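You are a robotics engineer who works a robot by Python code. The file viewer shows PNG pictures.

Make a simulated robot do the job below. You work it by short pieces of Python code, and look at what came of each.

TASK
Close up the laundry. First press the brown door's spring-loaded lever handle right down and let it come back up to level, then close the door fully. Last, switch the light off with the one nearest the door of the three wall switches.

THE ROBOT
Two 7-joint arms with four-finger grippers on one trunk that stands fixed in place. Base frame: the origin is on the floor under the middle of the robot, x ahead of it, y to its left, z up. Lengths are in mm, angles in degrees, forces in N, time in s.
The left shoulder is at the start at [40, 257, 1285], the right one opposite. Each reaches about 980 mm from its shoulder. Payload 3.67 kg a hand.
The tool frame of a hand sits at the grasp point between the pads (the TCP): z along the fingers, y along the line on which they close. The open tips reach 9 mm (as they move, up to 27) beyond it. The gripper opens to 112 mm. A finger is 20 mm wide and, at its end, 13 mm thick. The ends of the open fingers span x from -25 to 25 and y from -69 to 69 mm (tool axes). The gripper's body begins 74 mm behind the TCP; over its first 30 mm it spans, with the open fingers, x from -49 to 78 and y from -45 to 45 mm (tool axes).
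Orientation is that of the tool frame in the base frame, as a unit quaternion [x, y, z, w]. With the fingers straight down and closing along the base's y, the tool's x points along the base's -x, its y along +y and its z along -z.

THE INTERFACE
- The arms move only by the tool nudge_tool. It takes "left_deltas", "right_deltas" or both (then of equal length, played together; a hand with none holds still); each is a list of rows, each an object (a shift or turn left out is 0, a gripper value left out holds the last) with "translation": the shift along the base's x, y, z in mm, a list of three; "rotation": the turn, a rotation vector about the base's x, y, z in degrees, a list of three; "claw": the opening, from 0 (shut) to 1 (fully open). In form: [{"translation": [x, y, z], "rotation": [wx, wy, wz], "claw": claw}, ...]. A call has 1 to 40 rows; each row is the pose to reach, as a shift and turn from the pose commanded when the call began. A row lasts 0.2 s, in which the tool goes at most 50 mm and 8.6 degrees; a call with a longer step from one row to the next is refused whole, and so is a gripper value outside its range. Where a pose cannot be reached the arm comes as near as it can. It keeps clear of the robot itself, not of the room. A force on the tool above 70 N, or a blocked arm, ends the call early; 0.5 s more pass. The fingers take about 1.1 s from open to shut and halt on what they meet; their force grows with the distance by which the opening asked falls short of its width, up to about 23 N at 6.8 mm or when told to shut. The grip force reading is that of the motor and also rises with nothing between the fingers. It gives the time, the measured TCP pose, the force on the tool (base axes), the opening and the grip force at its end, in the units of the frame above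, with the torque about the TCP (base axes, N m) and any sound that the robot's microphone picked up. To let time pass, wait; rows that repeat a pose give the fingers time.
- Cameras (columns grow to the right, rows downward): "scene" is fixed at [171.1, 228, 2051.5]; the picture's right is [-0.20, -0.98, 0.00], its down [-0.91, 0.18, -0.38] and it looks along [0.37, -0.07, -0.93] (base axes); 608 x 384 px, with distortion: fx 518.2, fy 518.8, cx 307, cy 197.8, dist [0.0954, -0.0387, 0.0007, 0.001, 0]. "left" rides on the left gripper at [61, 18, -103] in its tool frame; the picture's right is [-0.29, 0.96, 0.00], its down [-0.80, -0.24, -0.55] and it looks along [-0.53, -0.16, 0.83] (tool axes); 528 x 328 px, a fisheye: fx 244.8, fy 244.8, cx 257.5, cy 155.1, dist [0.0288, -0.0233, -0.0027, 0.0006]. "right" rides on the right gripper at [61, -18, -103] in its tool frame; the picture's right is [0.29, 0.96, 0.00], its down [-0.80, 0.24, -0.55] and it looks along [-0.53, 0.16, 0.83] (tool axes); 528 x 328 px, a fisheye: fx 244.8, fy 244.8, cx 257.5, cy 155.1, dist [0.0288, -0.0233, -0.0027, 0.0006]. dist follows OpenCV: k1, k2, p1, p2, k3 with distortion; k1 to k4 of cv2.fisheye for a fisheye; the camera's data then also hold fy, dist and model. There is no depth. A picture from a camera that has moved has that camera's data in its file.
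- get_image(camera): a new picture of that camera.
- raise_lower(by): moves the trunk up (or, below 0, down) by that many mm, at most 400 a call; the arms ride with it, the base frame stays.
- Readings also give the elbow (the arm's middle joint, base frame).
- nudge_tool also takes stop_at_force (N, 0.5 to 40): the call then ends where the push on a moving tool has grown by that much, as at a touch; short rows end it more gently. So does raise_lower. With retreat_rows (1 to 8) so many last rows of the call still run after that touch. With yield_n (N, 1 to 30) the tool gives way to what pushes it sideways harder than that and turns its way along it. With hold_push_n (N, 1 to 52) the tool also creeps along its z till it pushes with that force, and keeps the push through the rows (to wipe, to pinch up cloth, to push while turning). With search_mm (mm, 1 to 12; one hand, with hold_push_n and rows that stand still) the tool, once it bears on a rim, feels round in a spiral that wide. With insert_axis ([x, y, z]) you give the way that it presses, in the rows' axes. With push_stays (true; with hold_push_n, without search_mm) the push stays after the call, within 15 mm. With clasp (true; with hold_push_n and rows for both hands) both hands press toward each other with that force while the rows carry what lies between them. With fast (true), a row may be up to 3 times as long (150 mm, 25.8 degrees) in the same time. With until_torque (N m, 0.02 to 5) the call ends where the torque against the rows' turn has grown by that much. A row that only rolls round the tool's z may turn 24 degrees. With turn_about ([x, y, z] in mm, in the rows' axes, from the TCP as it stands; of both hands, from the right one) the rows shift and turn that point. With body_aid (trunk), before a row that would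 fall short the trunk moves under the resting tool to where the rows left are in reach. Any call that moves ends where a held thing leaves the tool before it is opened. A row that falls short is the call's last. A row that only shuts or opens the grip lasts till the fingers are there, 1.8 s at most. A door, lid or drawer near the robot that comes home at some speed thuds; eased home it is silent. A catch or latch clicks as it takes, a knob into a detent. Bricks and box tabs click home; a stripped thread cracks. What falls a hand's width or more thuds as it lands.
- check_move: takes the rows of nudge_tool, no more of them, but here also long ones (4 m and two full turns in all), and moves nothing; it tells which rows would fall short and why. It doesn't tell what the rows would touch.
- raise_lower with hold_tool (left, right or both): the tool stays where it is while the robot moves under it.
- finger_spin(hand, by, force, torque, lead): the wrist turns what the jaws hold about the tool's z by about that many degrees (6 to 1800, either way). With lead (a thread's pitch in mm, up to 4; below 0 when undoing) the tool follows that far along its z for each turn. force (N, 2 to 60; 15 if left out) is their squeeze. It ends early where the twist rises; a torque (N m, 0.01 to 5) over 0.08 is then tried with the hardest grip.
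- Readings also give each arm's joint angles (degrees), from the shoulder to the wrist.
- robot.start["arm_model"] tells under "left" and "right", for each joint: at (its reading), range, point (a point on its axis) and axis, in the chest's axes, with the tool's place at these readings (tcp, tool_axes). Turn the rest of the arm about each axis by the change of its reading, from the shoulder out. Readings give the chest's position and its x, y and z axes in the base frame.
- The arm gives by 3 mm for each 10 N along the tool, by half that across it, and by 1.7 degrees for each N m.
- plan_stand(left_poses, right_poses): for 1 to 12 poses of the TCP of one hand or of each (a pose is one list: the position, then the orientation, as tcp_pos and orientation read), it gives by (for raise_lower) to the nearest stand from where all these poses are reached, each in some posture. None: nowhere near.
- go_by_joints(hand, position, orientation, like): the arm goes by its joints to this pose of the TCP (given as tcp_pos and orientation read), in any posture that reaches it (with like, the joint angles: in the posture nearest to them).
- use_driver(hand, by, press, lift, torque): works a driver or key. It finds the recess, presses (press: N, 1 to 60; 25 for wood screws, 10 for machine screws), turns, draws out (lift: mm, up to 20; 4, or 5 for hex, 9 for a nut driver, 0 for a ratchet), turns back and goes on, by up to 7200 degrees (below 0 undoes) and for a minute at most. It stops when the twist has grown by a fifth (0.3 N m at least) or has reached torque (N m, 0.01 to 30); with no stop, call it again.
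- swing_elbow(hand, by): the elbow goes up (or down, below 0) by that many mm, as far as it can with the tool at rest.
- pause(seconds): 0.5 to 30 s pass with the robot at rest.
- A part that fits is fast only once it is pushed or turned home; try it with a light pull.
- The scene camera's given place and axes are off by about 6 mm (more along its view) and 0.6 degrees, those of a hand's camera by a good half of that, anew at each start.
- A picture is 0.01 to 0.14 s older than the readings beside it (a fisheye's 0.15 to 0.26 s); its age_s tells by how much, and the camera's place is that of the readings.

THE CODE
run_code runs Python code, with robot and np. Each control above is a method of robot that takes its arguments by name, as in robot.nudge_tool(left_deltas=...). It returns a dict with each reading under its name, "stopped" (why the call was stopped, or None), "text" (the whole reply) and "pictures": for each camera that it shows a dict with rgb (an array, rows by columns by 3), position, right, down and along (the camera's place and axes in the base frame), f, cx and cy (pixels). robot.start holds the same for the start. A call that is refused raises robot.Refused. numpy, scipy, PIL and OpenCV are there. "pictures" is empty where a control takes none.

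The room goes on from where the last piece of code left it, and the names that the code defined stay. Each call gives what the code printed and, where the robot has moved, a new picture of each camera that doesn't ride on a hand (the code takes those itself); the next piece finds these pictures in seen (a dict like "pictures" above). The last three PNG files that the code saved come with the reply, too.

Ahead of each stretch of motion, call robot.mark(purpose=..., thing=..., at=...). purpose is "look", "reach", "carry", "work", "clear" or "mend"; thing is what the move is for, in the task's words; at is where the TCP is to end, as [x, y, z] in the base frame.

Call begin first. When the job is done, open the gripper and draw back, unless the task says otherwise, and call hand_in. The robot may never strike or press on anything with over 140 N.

Request:
begin()

```text
The code runs in /workdir/runs/start0.
time: 0.0
left_tcp_pos: [299.0, 411.9, 1349.2]
left_orientation: [-0.001, 1.0, 0.0, -0.001]
left_contact_force: [-0.6, -0.3, -0.2]
left_moment: [0.04, -0.02, -0.02]
left_opening: 112.0
left_grip_force: 0.0
left_joint angles: [41.1, 120.1, -4.9, 123.7, 132.4, -106.7, 27.7]
left_elbow: [-47.3, 561.9, 1433.2]
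right_tcp_pos: [507.7, 14.4, 1403.7]
right_orientation: [0.0, 1.0, 0.0, 0.0]
right_contact_force: [0.0, 0.2, -1.0]
right_moment: [0.0, -0.02, -0.02]
right_opening: 111.9
right_grip_force: 0.1
right_joint angles: [118.1, 14.2, -77.9, 75.0, -66.7, 113.8, -111.3]
right_elbow: [346.5, -309.8, 1454.7]
trunk travel left (down, up): [-405.0, 108.0]
chest position: [3.9, 2.6, 1283.0]
chest axes: [[1.0, 0.0004, -0.0033], [-0.0004, 1.0, -0.0018], [0.0033, 0.0018, 1.0]]
at 0 s; pictures: scene
```

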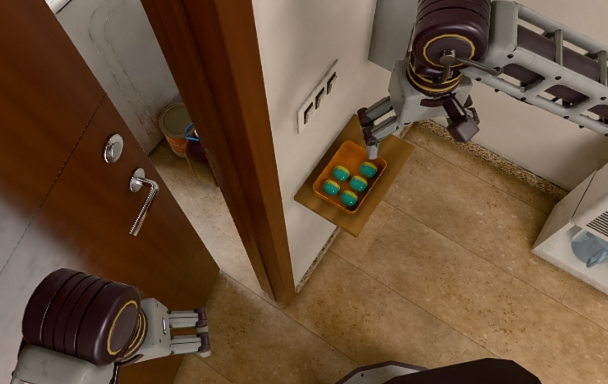

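```python
from PIL import Image
import cv2, json
print(robot.start.keys())
print(robot.start['arm_model'])
P={}
for c in ['scene','left','right']:
    r=robot.get_image(camera=c)
    p=r['pictures'][c]; P[c]=p
    print(c,{k:v for k,v in p.items() if k!='rgb'})
    im=Image.fromarray(p['rgb']); im.resize((im.width*3,im.height*3),Image.BICUBIC).save(c+'0.png')
```

```text
dict_keys(['stopped', 'text', 'time', 'left_tcp_pos', 'left_orientation', 'left_contact_force', 'left_moment', 'left_opening', 'left_grip_force', 'left_joint angles', 'left_elbow', 'right_tcp_pos', 'right_orientation', 'right_contact_force', 'right_moment', 'right_opening', 'right_grip_force', 'right_joint angles', 'right_elbow', 'trunk travel left (down, up)', 'chest position', 'chest axes', 'pictures', 'arm_model'])
{'left': {'at': [41.15, 120.06, -4.91, 123.72, 132.36, -106.73, 27.67], 'range': [[-66.0, 170.0], [-23.0, 147.0], [-147.0, 147.0], [2.0, 144.0], [-164.0, 164.0], [-115.0, 115.0], [-172.0, 172.0]], 'point': [[35.7, 178.8, 1.4], [35.7, 254.2, 1.5], [0.9, 345.4, 41.3], [-54.8, 559.6, 153.7], [58.9, 526.6, 212.0], [288.9, 405.7, 291.1], [289.2, 405.8, 236.1]], 'axis': [[0.0, -1.0, -0.0018], [0.7508, -0.0012, 0.6605], [0.3309, -0.8648, -0.3777], [0.5052, 0.5004, -0.7031], [-0.8466, 0.4453, -0.2915], [-0.464, -0.8858, -0.0055], [-0.0059, -0.0032, 1.0]], 'slides': [False, False, False, False, False, False, False], 'tcp': [290.2, 406.4, 69.6], 'tool_axes': [[-1.0, -0.0003, -0.0059], [-0.0004, 1.0, 0.0032], [0.0059, 0.0032, -1.0]]}, 'right': {'at': [118.08, 14.23, -77.91, 74.97, -66.7, 113.85, -111.33], 'range': [[-66.0, 170.0], [-23.0, 147.0], [-147.0, 147.0], [2.0, 144.0], [-164.0, 164.0], [-115.0, 115.0], [-172.0, 172.0]], 'point': [[35.8, -183.4, 0.7], [35.8, -258.8, 0.6], [125.8, -284.8, 48.9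], [339.4, -314.9, 171.5], [407.4, -221.8, 235.5], [497.1, 9.4, 346.6], [497.4, 9.5, 291.6]], 'axis': [[0.0, -1.0, -0.0018], [0.4736, 0.0016, -0.8807], [0.8537, -0.2467, 0.4586], [-0.5084, -0.2045, 0.8365], [0.3301, 0.8509, 0.4087], [-0.9315, 0.3636, -0.0045], [0.0059, 0.0028, -1.0]], 'slides': [False, False, False, False, False, False, False], 'tcp': [498.4, 10.0, 125.1], 'tool_axes': [[-1.0, -0.0001, -0.0059], [-0.0001, 1.0, 0.0028], [0.0059, 0.0028, -1.0]]}}
scene {'position': array([ 171.1,  228. , 2051.5]), 'right': array([-0.1966, -0.9805,  0.    ]), 'down': array([-0.9074,  0.1819, -0.3788]), 'along': array([ 0.3714, -0.0745, -0.9255]), 'f': 518.2, 'cx': 307.0, 'cy': 197.8, 'fy': 518.8, 'dist': array([ 0.0954, -0.0387,  0.0007,  0.001 ,  0.    ]), 'model': 'radial', 'age_s': 0.108}
left {'position': array([ 237. ,  430.5, 1450.6]), 'right': array([ 2.874e-01,  9.578e-01, -4.000e-04]), 'down': array([ 0.7978, -0.2391,  0.5535]), 'along': array([ 0.5301, -0.1595, -0.8329]), 'f': 244.8, 'cx': 257.5, 'cy': 155.1, 'fy': 244.8, 'dist': array([ 0.0288, -0.0233, -0.0027,  0.0006]), 'model': 'fisheye', 'age_s': 0.162}
right {'position': array([ 446.5,   -2.7, 1506.1]), 'right': array([-0.2885,  0.9575, -0.0013]), 'down': array([0.797 , 0.2409, 0.5539]), 'along': array([ 0.5306,  0.1588, -0.8326]), 'f': 244.8, 'cx': 257.5, 'cy': 155.1, 'fy': 244.8, 'dist': array([ 0.0288, -0.0233, -0.0027,  0.0006]), 'model': 'fisheye', 'age_s': 0.179}
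at 0 s; pictures: scene0.png, left0.png, right0.png
```

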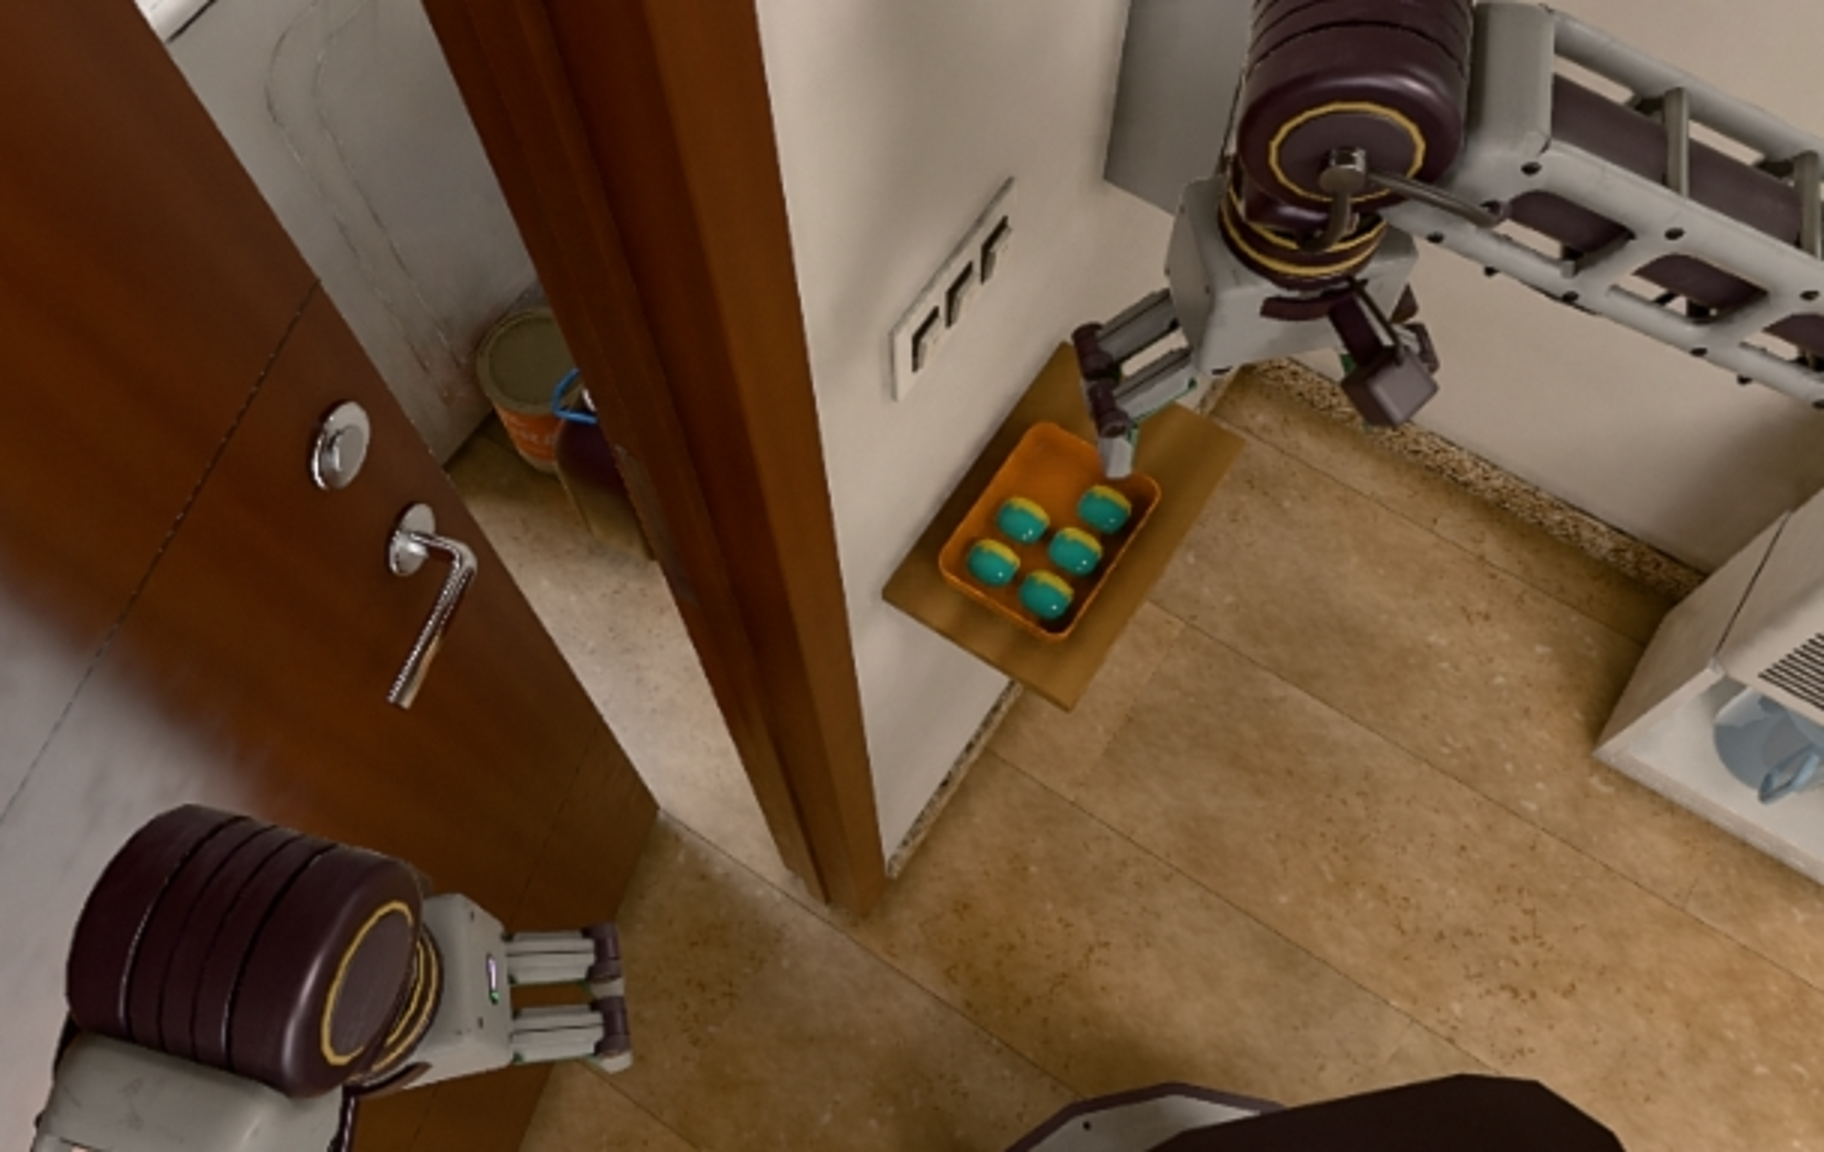

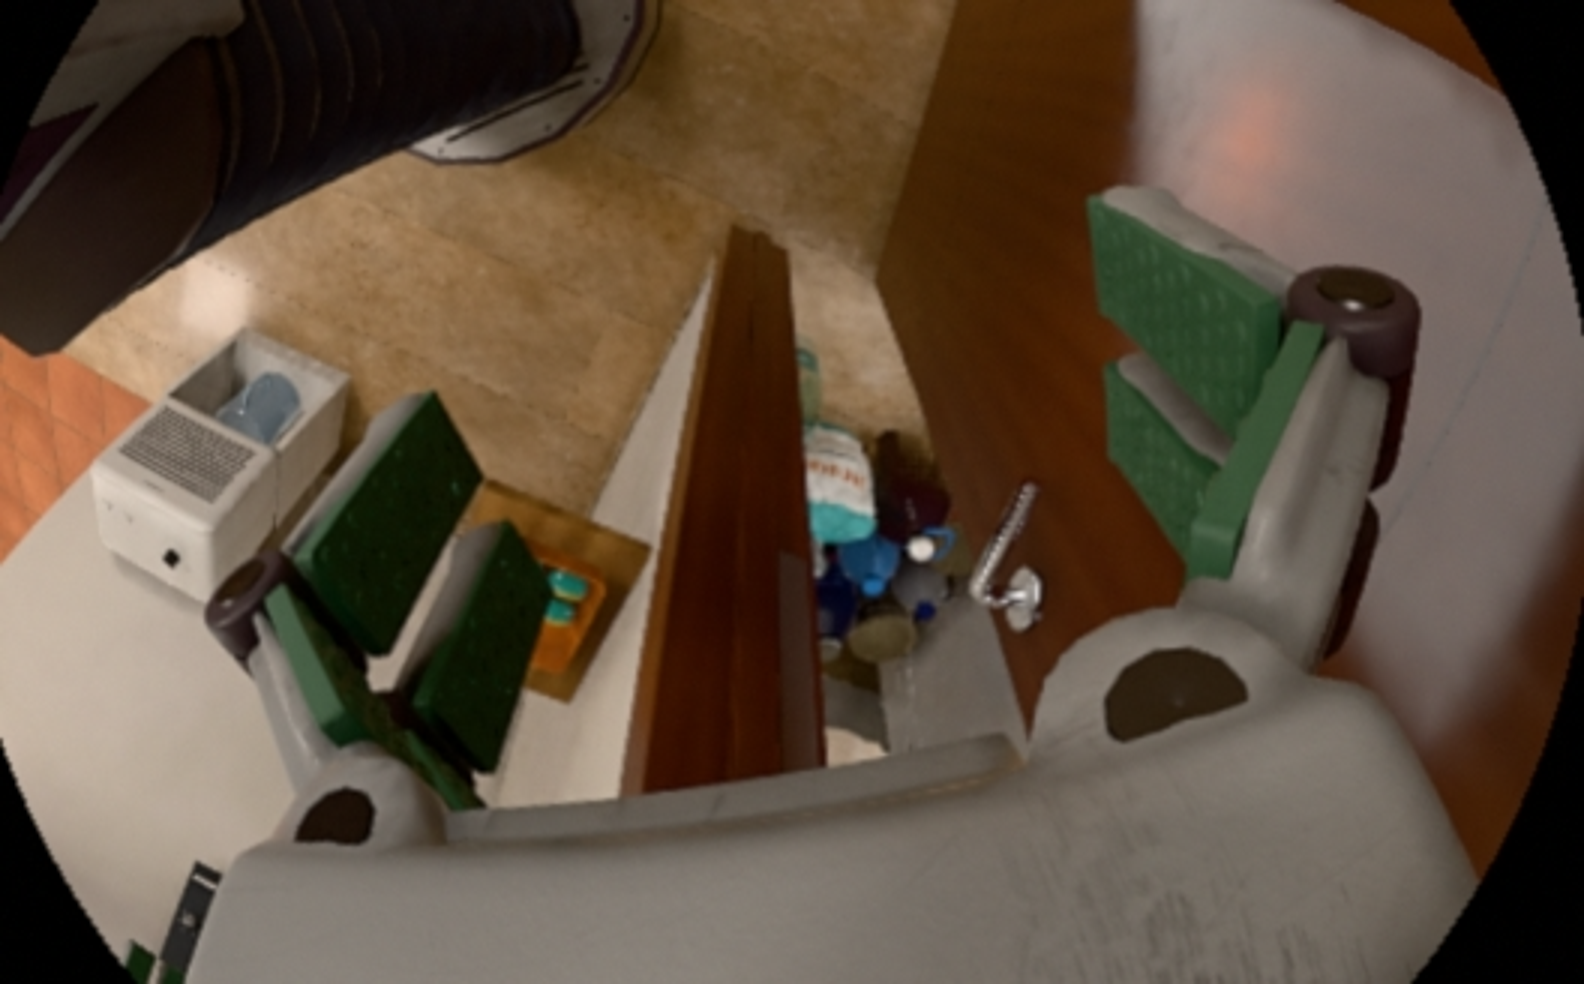

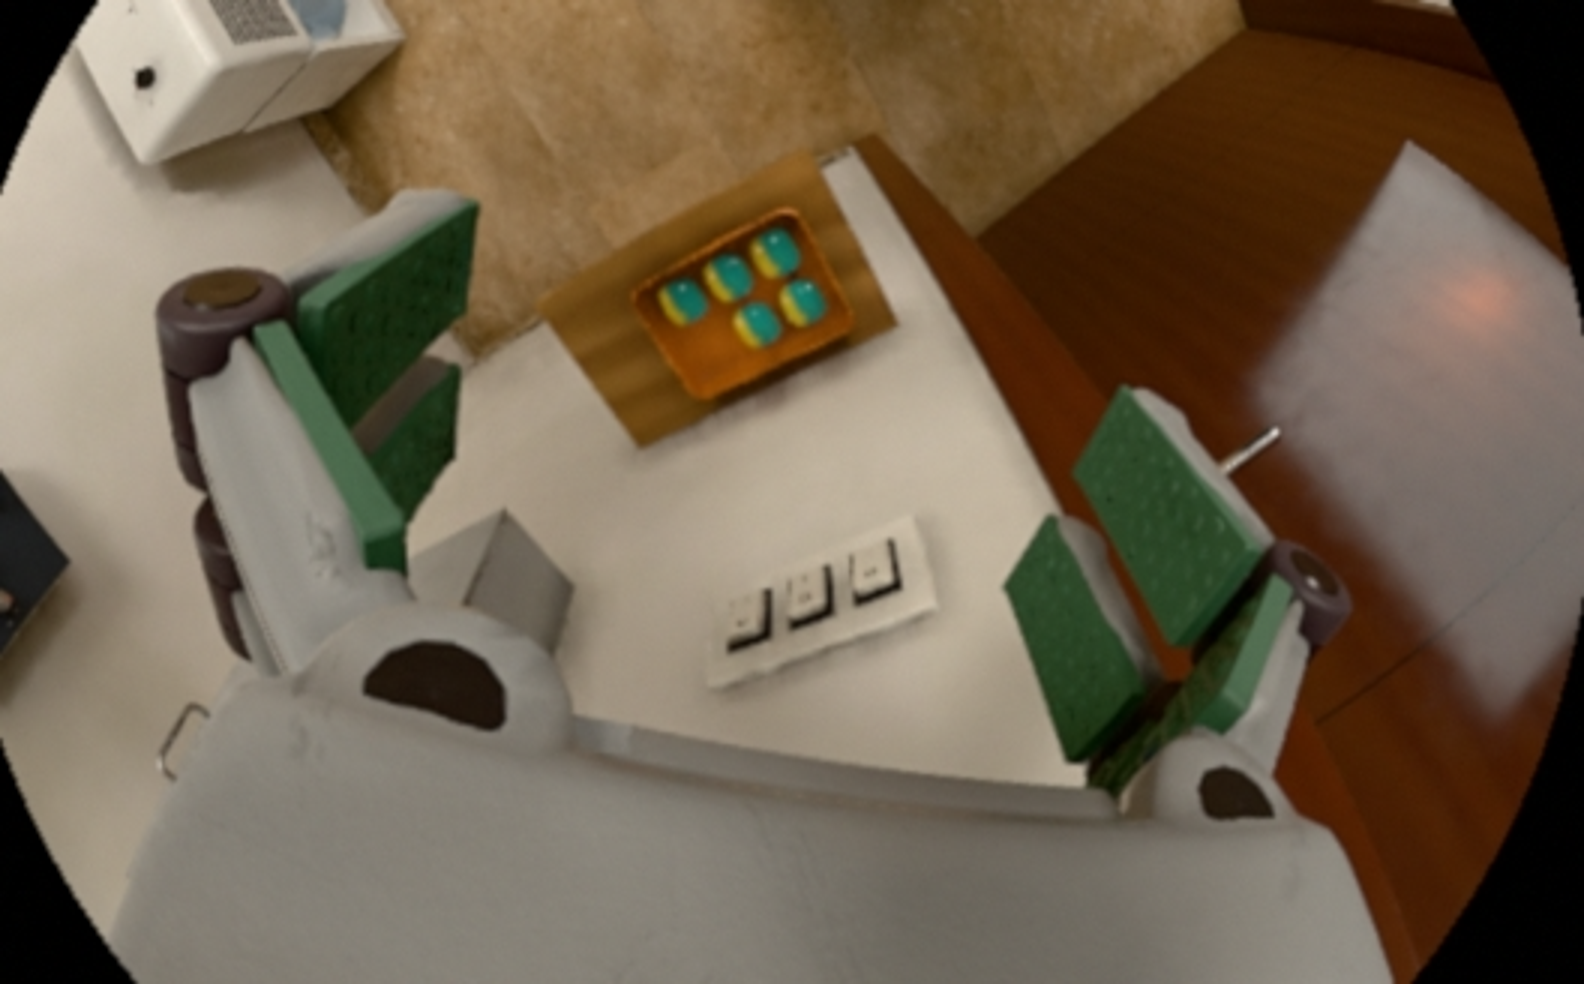

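```python
from scipy.spatial.transform import Rotation as Rot
np.set_printoptions(precision=3,suppress=True,linewidth=160)
def K(p): return np.array([[p['f'],0,p['cx']],[0,p.get('fy',p['f']),p['cy']],[0,0,1.]])
def RC(p): return np.array([p['right'],p['down'],p['along']],float).T
def ray(p,u,v,s=1):
    u=(u+.5)/s-.5; v=(v+.5)/s-.5
    pt=np.array([[[u,v]]],float)
    if p['model']=='fisheye': x=cv2.fisheye.undistortPoints(pt,K(p),np.array(p['dist'],float))[0,0]
    else: x=cv2.undistortPoints(pt,K(p),np.array(p['dist'],float))[0,0]
    d=RC(p)@np.array([x[0],x[1],1.]); return np.array(p['position'],float),d/np.linalg.norm(d)
def proj(p,X,s=1):
    X=np.atleast_2d(np.array(X,float)); c=(X-p['position'])@RC(p)
    if p['model']=='fisheye': uv=cv2.fisheye.projectPoints(c[None],np.zeros(3),np.zeros(3),K(p),np.array(p['dist'],float))[0].reshape(-1,2)
    else: uv=cv2.projectPoints(c,np.zeros(3),np.zeros(3),K(p),np.array(p['dist'],float))[0].reshape(-1,2)
    return (uv+.5)*s-.5
def tri(*rs):
    A=np.zeros((3,3));b=np.zeros(3)
    for o,d in rs:
        M=np.eye(3)-np.outer(d,d);A+=M;b+=M@o
    X=np.linalg.solve(A,b)
    return X,[round(float(np.linalg.norm(np.cross(X-o,d))),1) for o,d in rs]
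def onz(r,z): o,d=r; return o+d*(z-o[2])/d[2]
def onplane(r,p0,n): o,d=r; return o+d*((np.array(p0)-o)@n)/(d@n)
def crop(p,box,s,name,gamma=1):
    a=(255*(p['rgb']/255.)**gamma).astype(np.uint8)
    im=Image.fromarray(a).crop(box); im.resize((im.width*s,im.height*s),Image.BICUBIC).save(name)
S,L,R=P['scene'],P['left'],P['right']
print('lever tip',tri(ray(S,399,702,3),ray(L,1031,486,3),ray(R,1278,432,3)))
print('lever bend',tri(ray(S,466,557,3),ray(L,978,595,3)))
print('rose',tri(ray(S,411,539,3),ray(L,1025,599,3)))
print('door foot',tri(ray(S,660,810,3),ray(L,877,281,3)), onz(ray(S,660,810,3),5))
for q in [(620,915),(550,1075),(520,1150)]: print('door bottom S',onz(ray(S,*q,3),5))
for q in [(877,281),(915,140),(955,0)]: print('door bottom L',onz(ray(L,*q,3),5))
for q in [(978,236),(1100,137),(1247,28)]: print('door bottom R',onz(ray(R,*q,3),5))
print('jamb foot')
for q in [(888,880),(866,918),(826,903),(783,862),(1015,685),(1205,410),(1300,400),(1680,610),(1080,1095),(790,895)]: print(q,onz(ray(S,*q,3),0))
for q in [(735,225),(765,233),(788,250),(715,258)]: print('L',q,onz(ray(L,*q,3),0))
print('plate')
for a,b in [((897,402),(917,516)),((892,330),(937,608)),((1013,176),(709,688))]: print(tri(ray(S,*a,3),ray(R,*b,3)))
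print('shelf')
for a,b in [((882,596),(899,324)),((1072,710),(806,152)),((1245,438),(538,305)),((1066,342),(640,447))]: print(tri(ray(S,*a,3),ray(R,*b,3)))
crop(S,(90,120,180,250),9,'a.png',.8);crop(S,(285,50,350,145),12,'b.png');crop(R,(225,160,325,240),12,'c.png')
```

```text
lever tip (array([ 586.792,  523.282, 1011.963]), [7.8, 5.5, 3.9])
lever bend (array([ 681.755,  467.677, 1017.145]), [6.3, 6.3])
rose (array([ 705.513,  507.017, 1012.765]), [7.2, 7.2])
door foot (array([764.554, 479.812,  10.653]), [15.0, 15.0]) [755.637 469.069   5.   ]
door bottom S [627.773 537.911   5.   ]
door bottom S [449.157 646.004   5.   ]
door bottom S [370.085 690.      5.   ]
door bottom L [777.55  491.157   5.   ]
door bottom L [509.745 633.666   5.   ]
door bottom L [257.312 775.79    5.   ]
door bottom R [714.019 530.201   5.   ]
door bottom R [411.232 699.566   5.   ]
door bottom R [ 17.972 934.797   5.   ]
jamb foot
(888, 880) [603.707 187.096   0.   ]
(866, 918) [560.682 224.649   0.   ]
(826, 903) [590.212 272.609   0.   ]
(783, 862) [654.748 319.251   0.   ]
(1015, 685) [835.526 -37.268   0.   ]
(1205, 410) [1202.497 -409.223    0.   ]
(1300, 400) [1190.5   -551.307    0.   ]
(1680, 610) [ 764.5   -966.255    0.   ]
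(1080, 1095) [294.624   2.233   0.   ]
(790, 895) [609.916 317.232   0.   ]
L (735, 225) [582.315 245.623   0.   ]
L (765, 233) [616.063 298.161  -0.   ]
L (788, 250) [663.994 332.328   0.   ]
L (715, 258) [636.918 185.061   0.   ]
plate
(array([ 658.104,  146.618, 1180.358]), [4.1, 4.1])
(array([ 664.123,  147.229, 1251.312]), [1.4, 1.4])
(array([ 754.289,   53.637, 1253.577]), [0.1, 0.1])
shelf
(array([639.834, 169.035, 916.887]), [8.0, 8.0])
(array([524.918,  44.885, 897.945]), [10.0, 10.0])
(array([ 658.674, -109.976, 1035.991]), [4.8, 4.8])
(array([800.042, -16.652, 969.177]), [2.6, 2.6])
at 0 s; pictures: a.png, b.png, c.png
```

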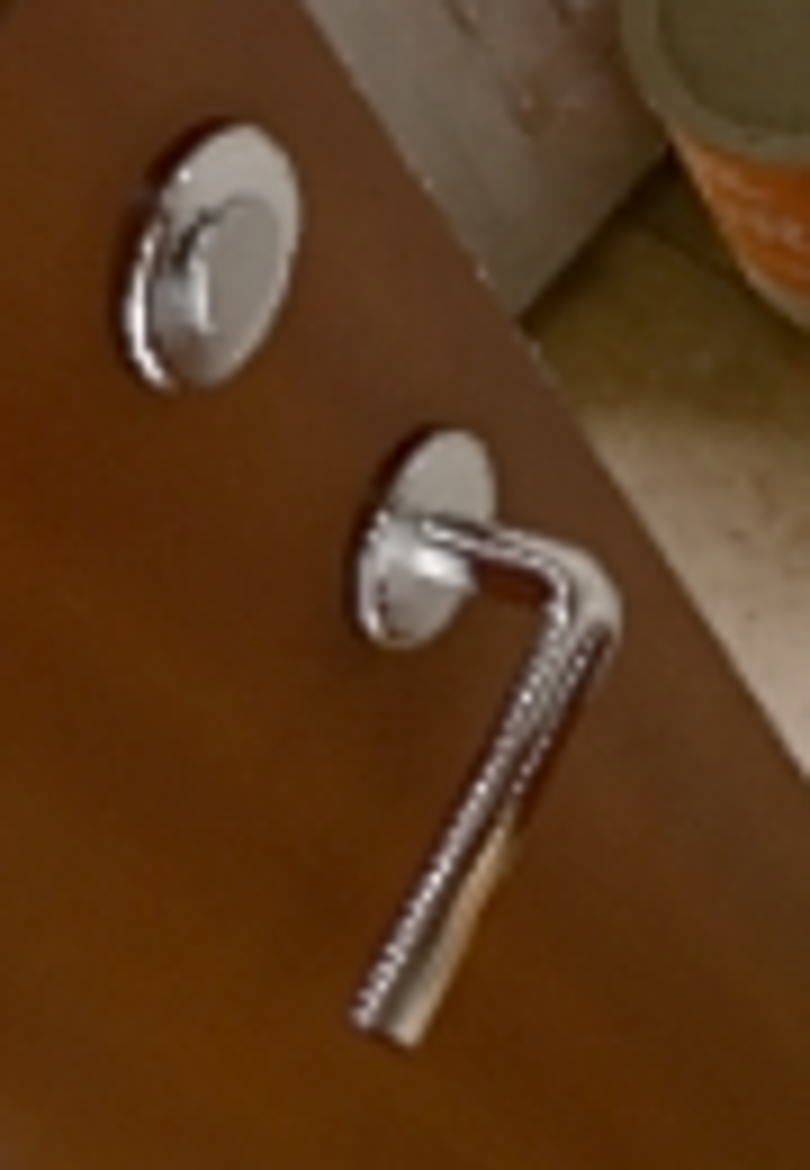

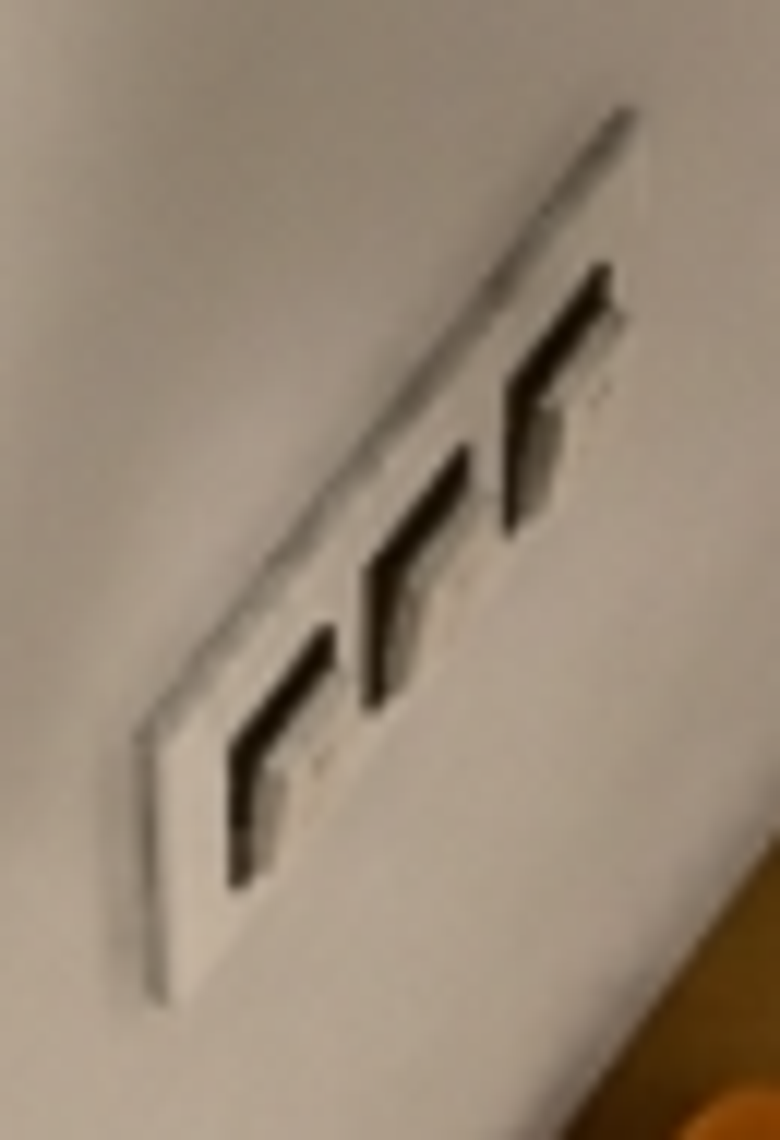

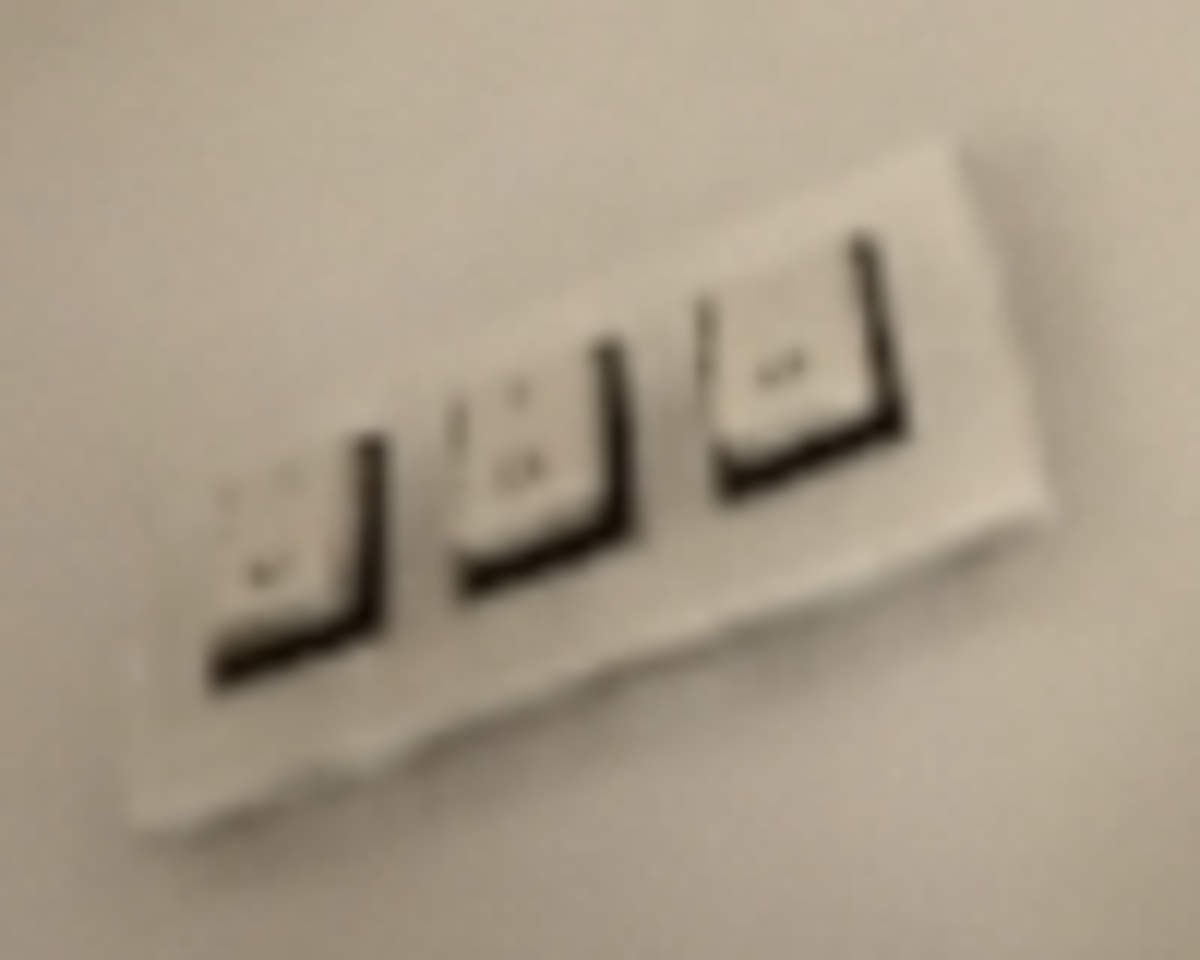

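```python
def unit(v): v=np.array(v,float); return v/np.linalg.norm(v)
UP=np.array([0,0,1.])
def hdir(a): return np.array([np.cos(np.radians(a)),np.sin(np.radians(a)),0])
def rv(ax,deg): return Rot.from_rotvec(unit(ax)*np.radians(deg))
last=robot.start
def pose(h,r=None):
    r=r or last
    return np.array(r[h+'_tcp_pos'],float),Rot.from_quat(r[h+'_orientation'])
def row(p0,R0,p,Rr,claw=None):
    d={'translation':[float(x) for x in (p-p0)],'rotation':[float(x) for x in np.degrees((Rr*R0.inv()).as_rotvec())]}
    if claw is not None: d['claw']=float(claw)
    return d
def ease(t): return 0.5*t+0.5*(3*t*t-2*t**3)
def path(p0,R0,p1,R1,n,c0=None,c1=None,ctrl=None):
    w=(R1*R0.inv()).as_rotvec(); rows=[]
    for i in range(1,n+1):
        s=ease(i/n)
        p=p0+(p1-p0)*s if ctrl is None else (1-s)**2*p0+2*s*(1-s)*ctrl+s*s*p1
        rows.append(row(p0,R0,p,Rot.from_rotvec(w*s)*R0,None if c1 is None else c0+(c1-c0)*i/n))
    return rows
nd=hdir(60.4); td=hdir(150.4)
def gripR(nd,td,pitch=25,yaw=-13):
    R0=Rot.from_matrix(np.array([td,UP,nd]).T)
    return rv(td,pitch)*rv(UP,yaw)*R0
Rg=gripR(nd,td); print(Rg.as_matrix())
bend=np.array([683,468,1013.]); G=bend+75*td
zg=Rg.as_matrix()[:,2]
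pre=G-90*zg
p0,R0=pose('left')
rows=path(p0,R0,pre,Rg,13,1,0.55,ctrl=pre-120*zg)
print(pre); print(robot.check_move(left_deltas=rows)['text'])
H=np.array([35,945,0.])
seq=[row(p0,R0,G,Rg)]
for a in [-25,-50,0]:
    q=rv(nd,a); seq.append(row(p0,R0,bend+q.apply(G-bend),q*Rg)); print(a,bend+q.apply(G-bend))
q=rv(UP,-16); Gc=H+q.apply(G-H); seq.append(row(p0,R0,Gc,q*Rg)); seq.append(row(p0,R0,Gc-100*q.apply(zg),q*Rg)); print(Gc)
r=robot.check_move(left_deltas=rows+seq); print(r)
crop(L,(305,145,365,225),12,'a.png',.8); crop(S,(180,120,320,320),6,'b.png',.55); crop(L,(200,60,300,270),6,'c.png',.55)
```

```text
[[-0.747  0.209  0.632]
 [ 0.659  0.367  0.657]
 [-0.095  0.906 -0.412]]
[ 560.927  445.941 1050.061]
every row is in reach
-25 [623.898 501.575 981.304]
-50 [641.082 491.812 955.547]
0 [ 617.788  505.046 1013.   ]
[ 473.944  361.451 1013.   ]
{'stopped': None, 'text': 'left hand would fall short: row 16, 19 (row 16: joint 1, 2 at its end (1 is at the shoulder); short by 11.0 mm and 9.0 degrees; the last pose is in reach with the trunk moved by 100.0 mm; with body_aid the robot looks for a place from which the rows are in reach)', 'left hand would fall short': 'row 16, 19 (row 16: joint 1, 2 at its end (1 is at the shoulder); short by 11.0 mm and 9.0 degrees; the last pose is in reach with the trunk moved by 100.0 mm; with body_aid the robot looks for a place from which the rows are in reach)', 'pictures': {}}
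at 0 s; pictures: scene, a.png, b.png, c.png
```

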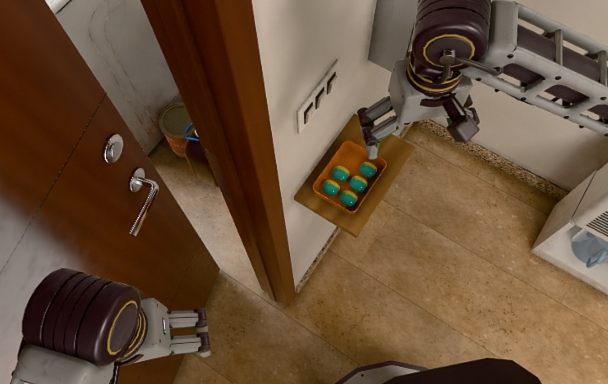

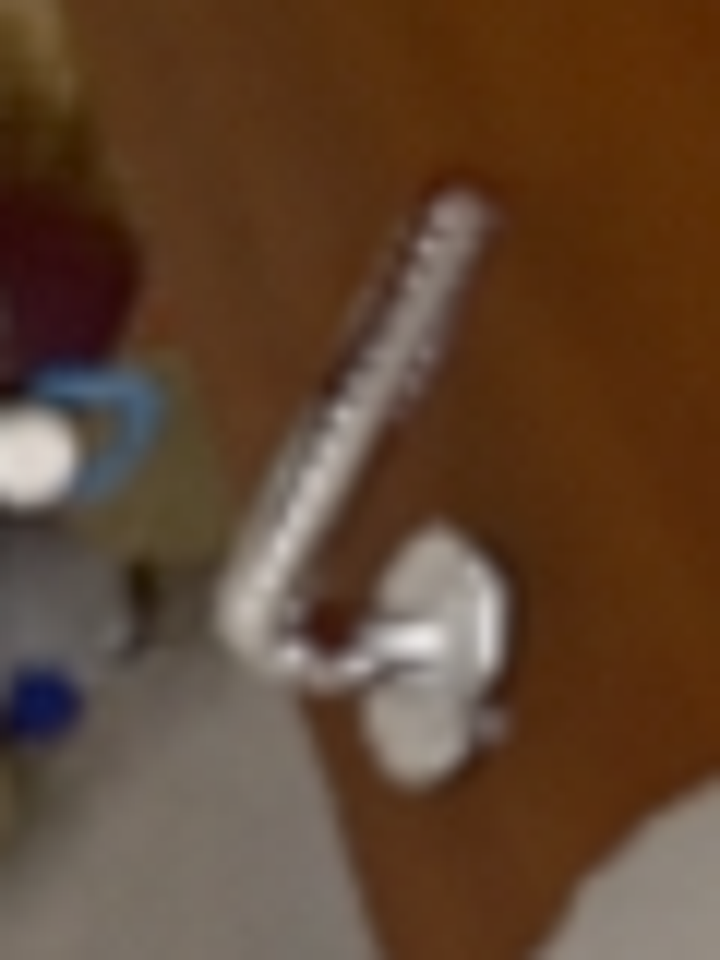

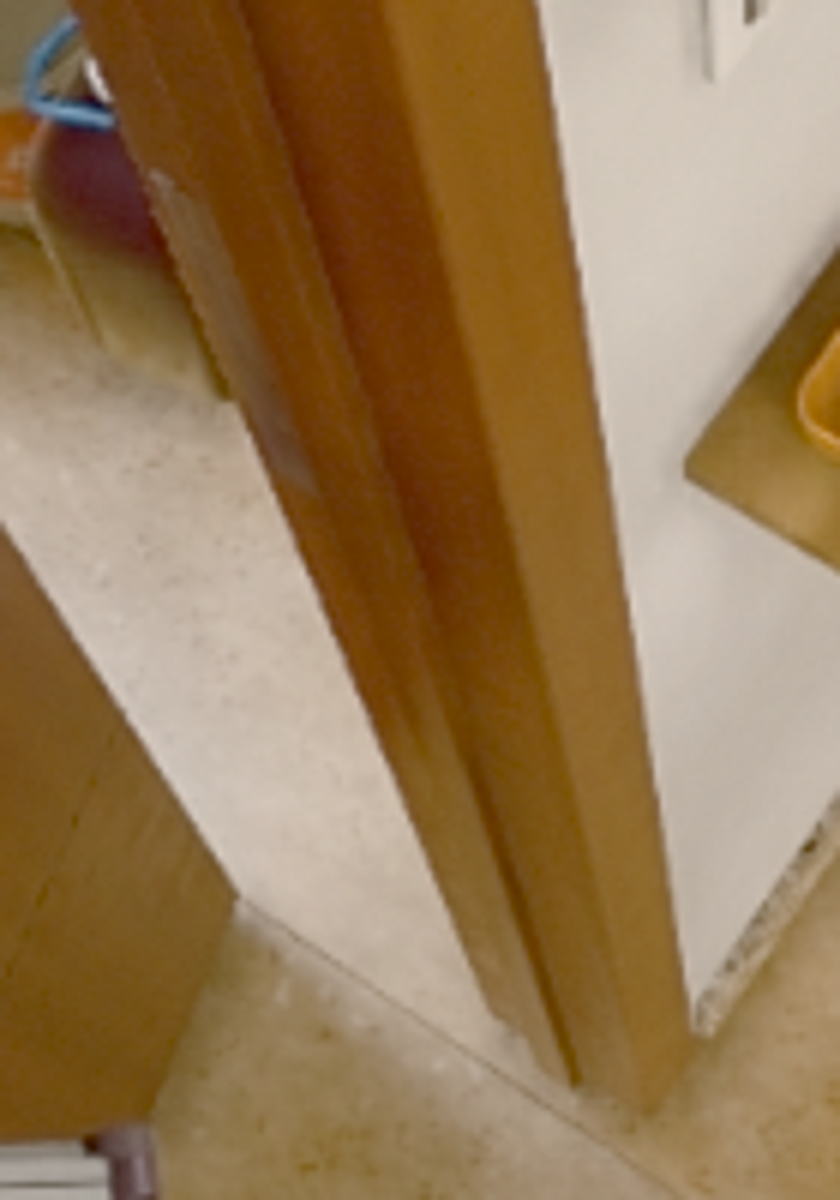

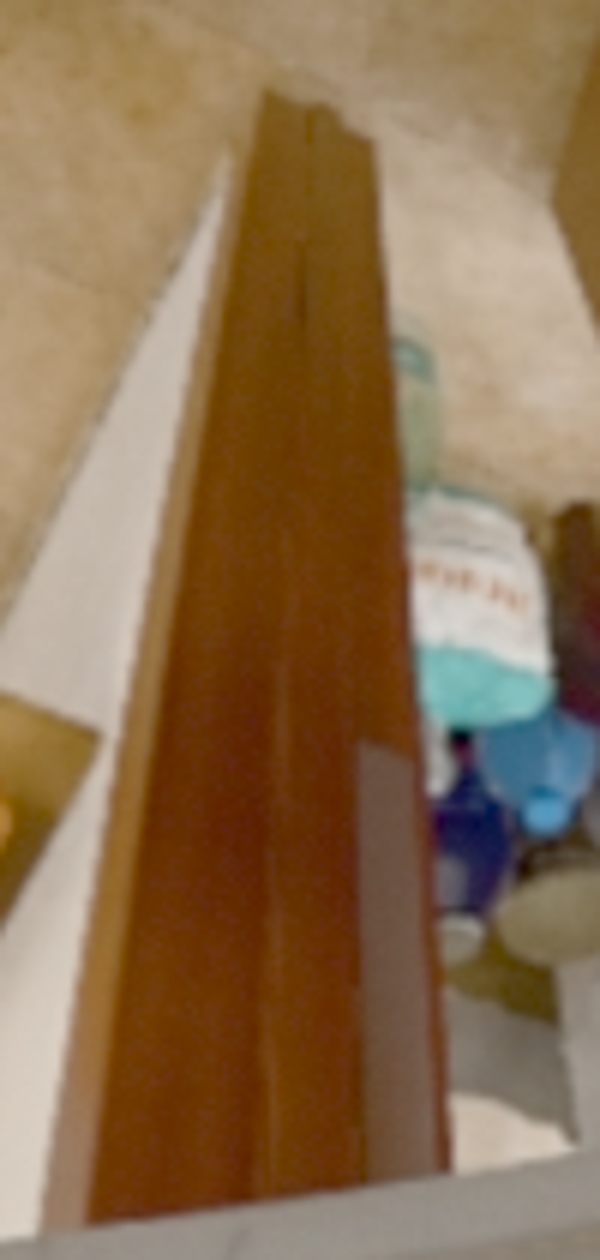

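```python
from scipy.optimize import least_squares
AM=robot.start['arm_model']
def fk(h,q,r=None,dz=0):
    r=r or last; m=AM[h]
    Rm=np.eye(3); t=np.zeros(3); pts=[]; axs=[]
    for i in range(7):
        a=unit(m['axis'][i]); p=np.array(m['point'][i])
        pts.append(Rm@p+t); axs.append(Rm@a)
        Q=cv2.Rodrigues(a*np.radians(q[i]-m['at'][i]))[0]
        t=Rm@(p-Q@p)+t; Rm=Rm@Q
    C=np.array(r['chest axes']).T; c=np.array(r['chest position'])+[0,0,dz]
    return C@(Rm@np.array(m['tcp'])+t)+c, C@Rm@np.array(m['tool_axes']).T, np.array(pts)@C.T+c, np.array(axs)@C.T
q0=np.array(last['left_joint angles']); print(fk('left',q0)[:3])
def ikstep(h,q,p,Rr,dz=0,it=12):
    q=np.array(q,float); rg=np.array(AM[h]['range'])
    for k in range(it):
        x,M,pts,ax=fk(h,q,dz=dz)
        e=np.r_[(p-x)/300,Rot.from_matrix(Rr.as_matrix()@M.T).as_rotvec()]
        if np.linalg.norm(e)<1e-4: break
        J=np.vstack([np.cross(ax,x-pts).T/300,ax.T])
        for _ in range(3):
            dq=np.degrees(J.T@np.linalg.solve(J@J.T+1e-3*np.eye(6),e))
            bad=((q+dq<rg[:,0])&(q<=rg[:,0]+1e-6))|((q+dq>rg[:,1])&(q>=rg[:,1]-1e-6))
            if not bad.any(): break
            J[:,bad]=0
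        q=np.clip(q+dq,rg[:,0],rg[:,1])
    return q,np.linalg.norm(e)*300,pts
def sim(h,rows,q=None,p0=None,R0=None,dz=0,show=None):
    q=np.array(last[h+'_joint angles']) if q is None else q
    if p0 is None: p0,R0=pose(h)
    pp,Rp=p0,R0
    for i,rw in enumerate(rows):
        p=p0+rw['translation']; Rr=Rot.from_rotvec(np.radians(rw['rotation']))*R0
        w=(Rr*Rp.inv()).as_rotvec(); n=int(max(np.linalg.norm(p-pp)/20,np.degrees(np.linalg.norm(w))/5))+1
        for k in range(1,n+1):
            q,e,pts=ikstep(h,q,pp+(p-pp)*k/n,Rot.from_rotvec(w*k/n)*Rp,dz)
        pp,Rp=p,Rr
        if show is None or i+1 in show: print(i+1,q.round(0),'err',round(e,1),'el',pts[3].round(0),'wr',pts[5].round(0))
    return q
sim('left',rows+seq)
def full(pitch,yaw,flip=False,amax=50):
    Rg=gripR(nd,td,pitch,yaw)
    if flip: Rg=Rg*rv([0,0,1],180)
    zg=Rg.as_matrix()[:,2]; pre=G-90*zg
    rows=path(p0,R0,pre,Rg,13,1,0.55,ctrl=pre-120*zg)
    seq=[row(p0,R0,G,Rg)]
    for a in [-25,-amax,0]:
        q=rv(nd,a); seq.append(row(p0,R0,bend+q.apply(G-bend),q*Rg))
    q=rv(UP,-16); Gc=H+q.apply(G-H); seq.append(row(p0,R0,Gc,q*Rg)); seq.append(row(p0,R0,Gc-80*q.apply(zg),q*Rg))
    return rows+seq
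for pitch,yaw in [(25,-13),(35,-13),(45,-13),(45,0),(55,-10),(60,0),(35,-20)]:
    rr=full(pitch,yaw); print(pitch,yaw,robot.check_move(left_deltas=rr)['text']); sim('left',rr,show=[14,16,18,19])
```

```text
(array([ 294.242,  409.187, 1350.903]), array([[-1.   , -0.002,  0.002],
       [-0.002,  1.   ,  0.001],
       [-0.002,  0.001, -1.   ]]), array([[  39.533,  181.417, 1283.96 ],
       [  39.503,  256.817, 1283.925],
       [   4.791,  348.038, 1323.754],
       [ -50.627,  562.331, 1436.117],
       [  63.331,  529.53 , 1494.025],
       [ 293.761,  408.98 , 1572.409],
       [ 293.858,  408.958, 1517.407]]))
1 [  37.  119.   -4.  125.  128. -103.   27.] err 0.0 el [ -36.  565. 1438.] wr [ 311.  397. 1547.]
2 [ 32. 118.  -2. 128. 122. -99.  28.] err 0.0 el [ -20.  567. 1442.] wr [ 326.  379. 1517.]
3 [ 24. 118.   0. 131. 115. -93.  28.] err 0.0 el [   0.  566. 1450.] wr [ 342.  358. 1481.]
4 [ 15. 120.   3. 133. 107. -87.  30.] err 0.0 el [  25.  561. 1463.] wr [ 358.  338. 1441.]
5 [  5. 123.   7. 134.  98. -81.  33.] err 0.0 el [  55.  551. 1479.] wr [ 372.  319. 1399.]
6 [ -5. 127.   9. 134.  89. -76.  37.] err 0.0 el [  89.  536. 1494.] wr [ 385.  303. 1356.]
7 [-14. 131.  11. 133.  79. -72.  42.] err 0.0 el [ 126.  519. 1504.] wr [ 396.  291. 1314.]
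8 [-21. 135.  11. 132.  70. -70.  48.] err 0.0 el [ 161.  502. 1507.] wr [ 404.  284. 1274.]
9 [-28. 138.  11. 131.  60. -69.  52.] err 0.0 el [ 192.  486. 1504.] wr [ 410.  282. 1237.]
10 [-33. 141.  11. 129.  52. -70.  56.] err 0.0 el [ 218.  474. 1498.] wr [ 415.  283. 1205.]
11 [-38. 143.  10. 127.  46. -71.  59.] err 0.0 el [ 238.  464. 1490.] wr [ 418.  288. 1178.]
12 [-41. 144.   9. 126.  40. -72.  62.] err 0.0 el [ 252.  457. 1482.] wr [ 420.  294. 1157.]
13 [-43. 145.   8. 124.  36. -73.  63.] err 0.0 el [ 262.  453. 1476.] wr [ 421.  300. 1141.]
14 [-51. 144.   7. 110.  32. -65.  62.] err 0.0 el [ 283.  460. 1440.] wr [ 478.  360. 1104.]
15 [-61. 136.  12. 108.  11. -72.  89.] err 0.0 el [ 281.  495. 1383.] wr [ 455.  373. 1043.]
16 [-66. 147.   5. 104.   6. -77. 126.] err 21.3 el [ 323.  446. 1375.] wr [ 450.  378. 1001.]
17 [-51. 147.   5. 110.  33. -63.  64.] err 0.0 el [ 289.  446. 1447.] wr [ 478.  360. 1104.]
18 [-48. 147.   7. 141.  18. -83.  72.] err 0.0 el [ 281.  445. 1459.] wr [ 299.  260. 1104.]
19 [ -60.  145.   24.  144.   27. -103.   68.] err 58.2 el [ 312.  446. 1406.] wr [ 266.  185. 1105.]
25 -13 left hand would fall short: row 16, 19 (row 16: joint 1, 2 at its end (1 is at the shoulder); short by 11.0 mm and 9.0 degrees; the last pose is in reach with the trunk moved by 100.0 mm; with body_aid the robot looks for a place from which the rows are in reach)
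14 [-51. 144.   7. 110.  32. -65.  62.] err 0.0 el [ 283.  460. 1440.] wr [ 478.  360. 1104.]
16 [-66. 147.   5. 104.   6. -77. 126.] err 21.3 el [ 323.  446. 1375.] wr [ 450.  378. 1001.]
18 [-48. 147.   7. 141.  18. -83.  72.] err 0.0 el [ 281.  445. 1459.] wr [ 299.  260. 1104.]
19 [-56. 146.  19. 144.  25. -98.  69.] err 44.8 el [ 302.  445. 1425.] wr [ 272.  204. 1106.]
35 -13 left hand would fall short: row 19 (row 19: joint 4 at its end (1 is at the shoulder); short by 69.0 mm and 0.0 degrees; the last pose is in reach with the trunk moved by -350.0 mm; with body_aid the robot looks for a place from which the rows are in reach)
14 [-47. 137.   9. 110.  38. -57.  51.] err 0.0 el [ 251.  494. 1438.] wr [ 487.  376. 1137.]
16 [-66. 143.   5. 104.  -4. -71. 129.] err 0.0 el [ 311.  466. 1369.] wr [443. 401. 997.]
18 [-39. 147.   3. 142.  24. -68.  71.] err 0.0 el [ 251.  447. 1493.] wr [ 313.  273. 1137.]
19 [-41. 144.  15. 144.  36. -77.  63.] err 54.2 el [ 252.  456. 1484.] wr [ 309.  222. 1163.]
45 -13 left hand would fall short: row 19 (row 19: joint 4 at its end (1 is at the shoulder); short by 63.0 mm and 0.0 degrees; the last pose is in reach with the trunk moved by -250.0 mm; with body_aid the robot looks for a place from which the rows are in reach)
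14 [-44. 131.  11. 108.  49. -50.  39.] err 0.0 el [ 225.  518. 1432.] wr [ 499.  397. 1166.]
16 [-66. 120.  18. 105. -20. -56. 115.] err 0.0 el [ 222.  555. 1332.] wr [ 436.  433. 1015.]
18 [-32. 144.   1. 141.  31. -55.  64.] err 0.0 el [ 217.  463. 1509.] wr [ 330.  290. 1166.]
19 [-23. 145.   6. 144.  49. -54.  54.] err 45.6 el [ 185.  453. 1539.] wr [ 330.  259. 1219.]
45 0 left hand would fall short: row 19 (row 19: joint 4 at its end (1 is at the shoulder); short by 15.0 mm and 0.0 degrees; the last pose is in reach with the trunk moved by 50.0 mm; with body_aid the robot looks for a place from which the rows are in reach)
14 [-47. 145.  11. 102.  68. -54.  36.] err 0.0 el [ 274.  456. 1456.] wr [ 540.  369. 1170.]
16 [-63. 119.  22. 106.   2. -50.  98.] err 0.0 el [ 216.  557. 1341.] wr [ 459.  415. 1056.]
18 [-37. 147.  11. 136.  52. -63.  55.] err 0.0 el [ 245.  443. 1502.] wr [ 362.  252. 1170.]
19 [-29. 147.  17. 144.  63. -68.  52.] err 4.9 el [ 210.  441. 1532.] wr [ 327.  211. 1226.]
55 -10 left hand would fall short: row 19 (row 19: joint 4 at its end (1 is at the shoulder); short by 31.0 mm and 0.0 degrees; the last pose is in reach with the trunk moved by 100.0 mm; with body_aid the robot looks for a place from which the rows are in reach)
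14 [-43. 130.  13. 104.  67. -47.  25.] err 0.0 el [ 221.  520. 1433.] wr [ 523.  415. 1192.]
16 [-66. 109.  26. 105. -22. -37. 107.] err 0.0 el [ 167.  585. 1309.] wr [ 439.  463. 1041.]
18 [-27. 144.   0. 138.  47. -43.  52.] err 0.0 el [ 199.  463. 1522.] wr [ 358.  301. 1192.]
19 [-13. 147.   1. 144.  65. -43.  41.] err 16.1 el [ 137.  449. 1564.] wr [ 335.  280. 1258.]
60 0 every row is in reach
14 [-46. 137.  15.  96.  86. -52.  14.] err 0.0 el [ 251.  490. 1443.] wr [ 563.  409. 1205.]
16 [-65. 106.  32. 105.   7. -29.  79.] err 0.0 el [ 152.  591. 1306.] wr [ 459.  468. 1079.]
18 [-31. 141.   9. 132.  69. -51.  35.] err 0.0 el [ 208.  476. 1503.] wr [ 395.  284. 1205.]
19 [-18. 141.  11. 139.  81. -56.  29.] err 0.0 el [ 156.  474. 1537.] wr [ 366.  256. 1274.]
35 -20 left hand would fall short: row 16, 19 (row 16: joint 1, 2 at its end (1 is at the shoulder); short by 6.0 mm and 3.0 degrees; the last pose is in reach with the trunk moved by -350.0 mm; with body_aid the robot looks for a place from which the rows are in reach)
14 [-46. 126.  11. 112.  27. -56.  49.] err 0.0 el [ 215.  536. 1409.] wr [ 468.  394. 1132.]
16 [-66. 147.  -0. 104.  -9. -75. 137.] err 13.5 el [ 322.  449. 1374.] wr [432. 415. 990.]
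18 [-37. 146.  -2. 143.  11. -65.  76.] err 0.0 el [ 241.  455. 1496.] wr [ 299.  296. 1132.]
19 [-38. 142.   6. 144.  21. -70.  67.] err 70.5 el [ 240.  468. 1484.] wr [ 303.  263. 1146.]
at 0 s; pictures: scene
```

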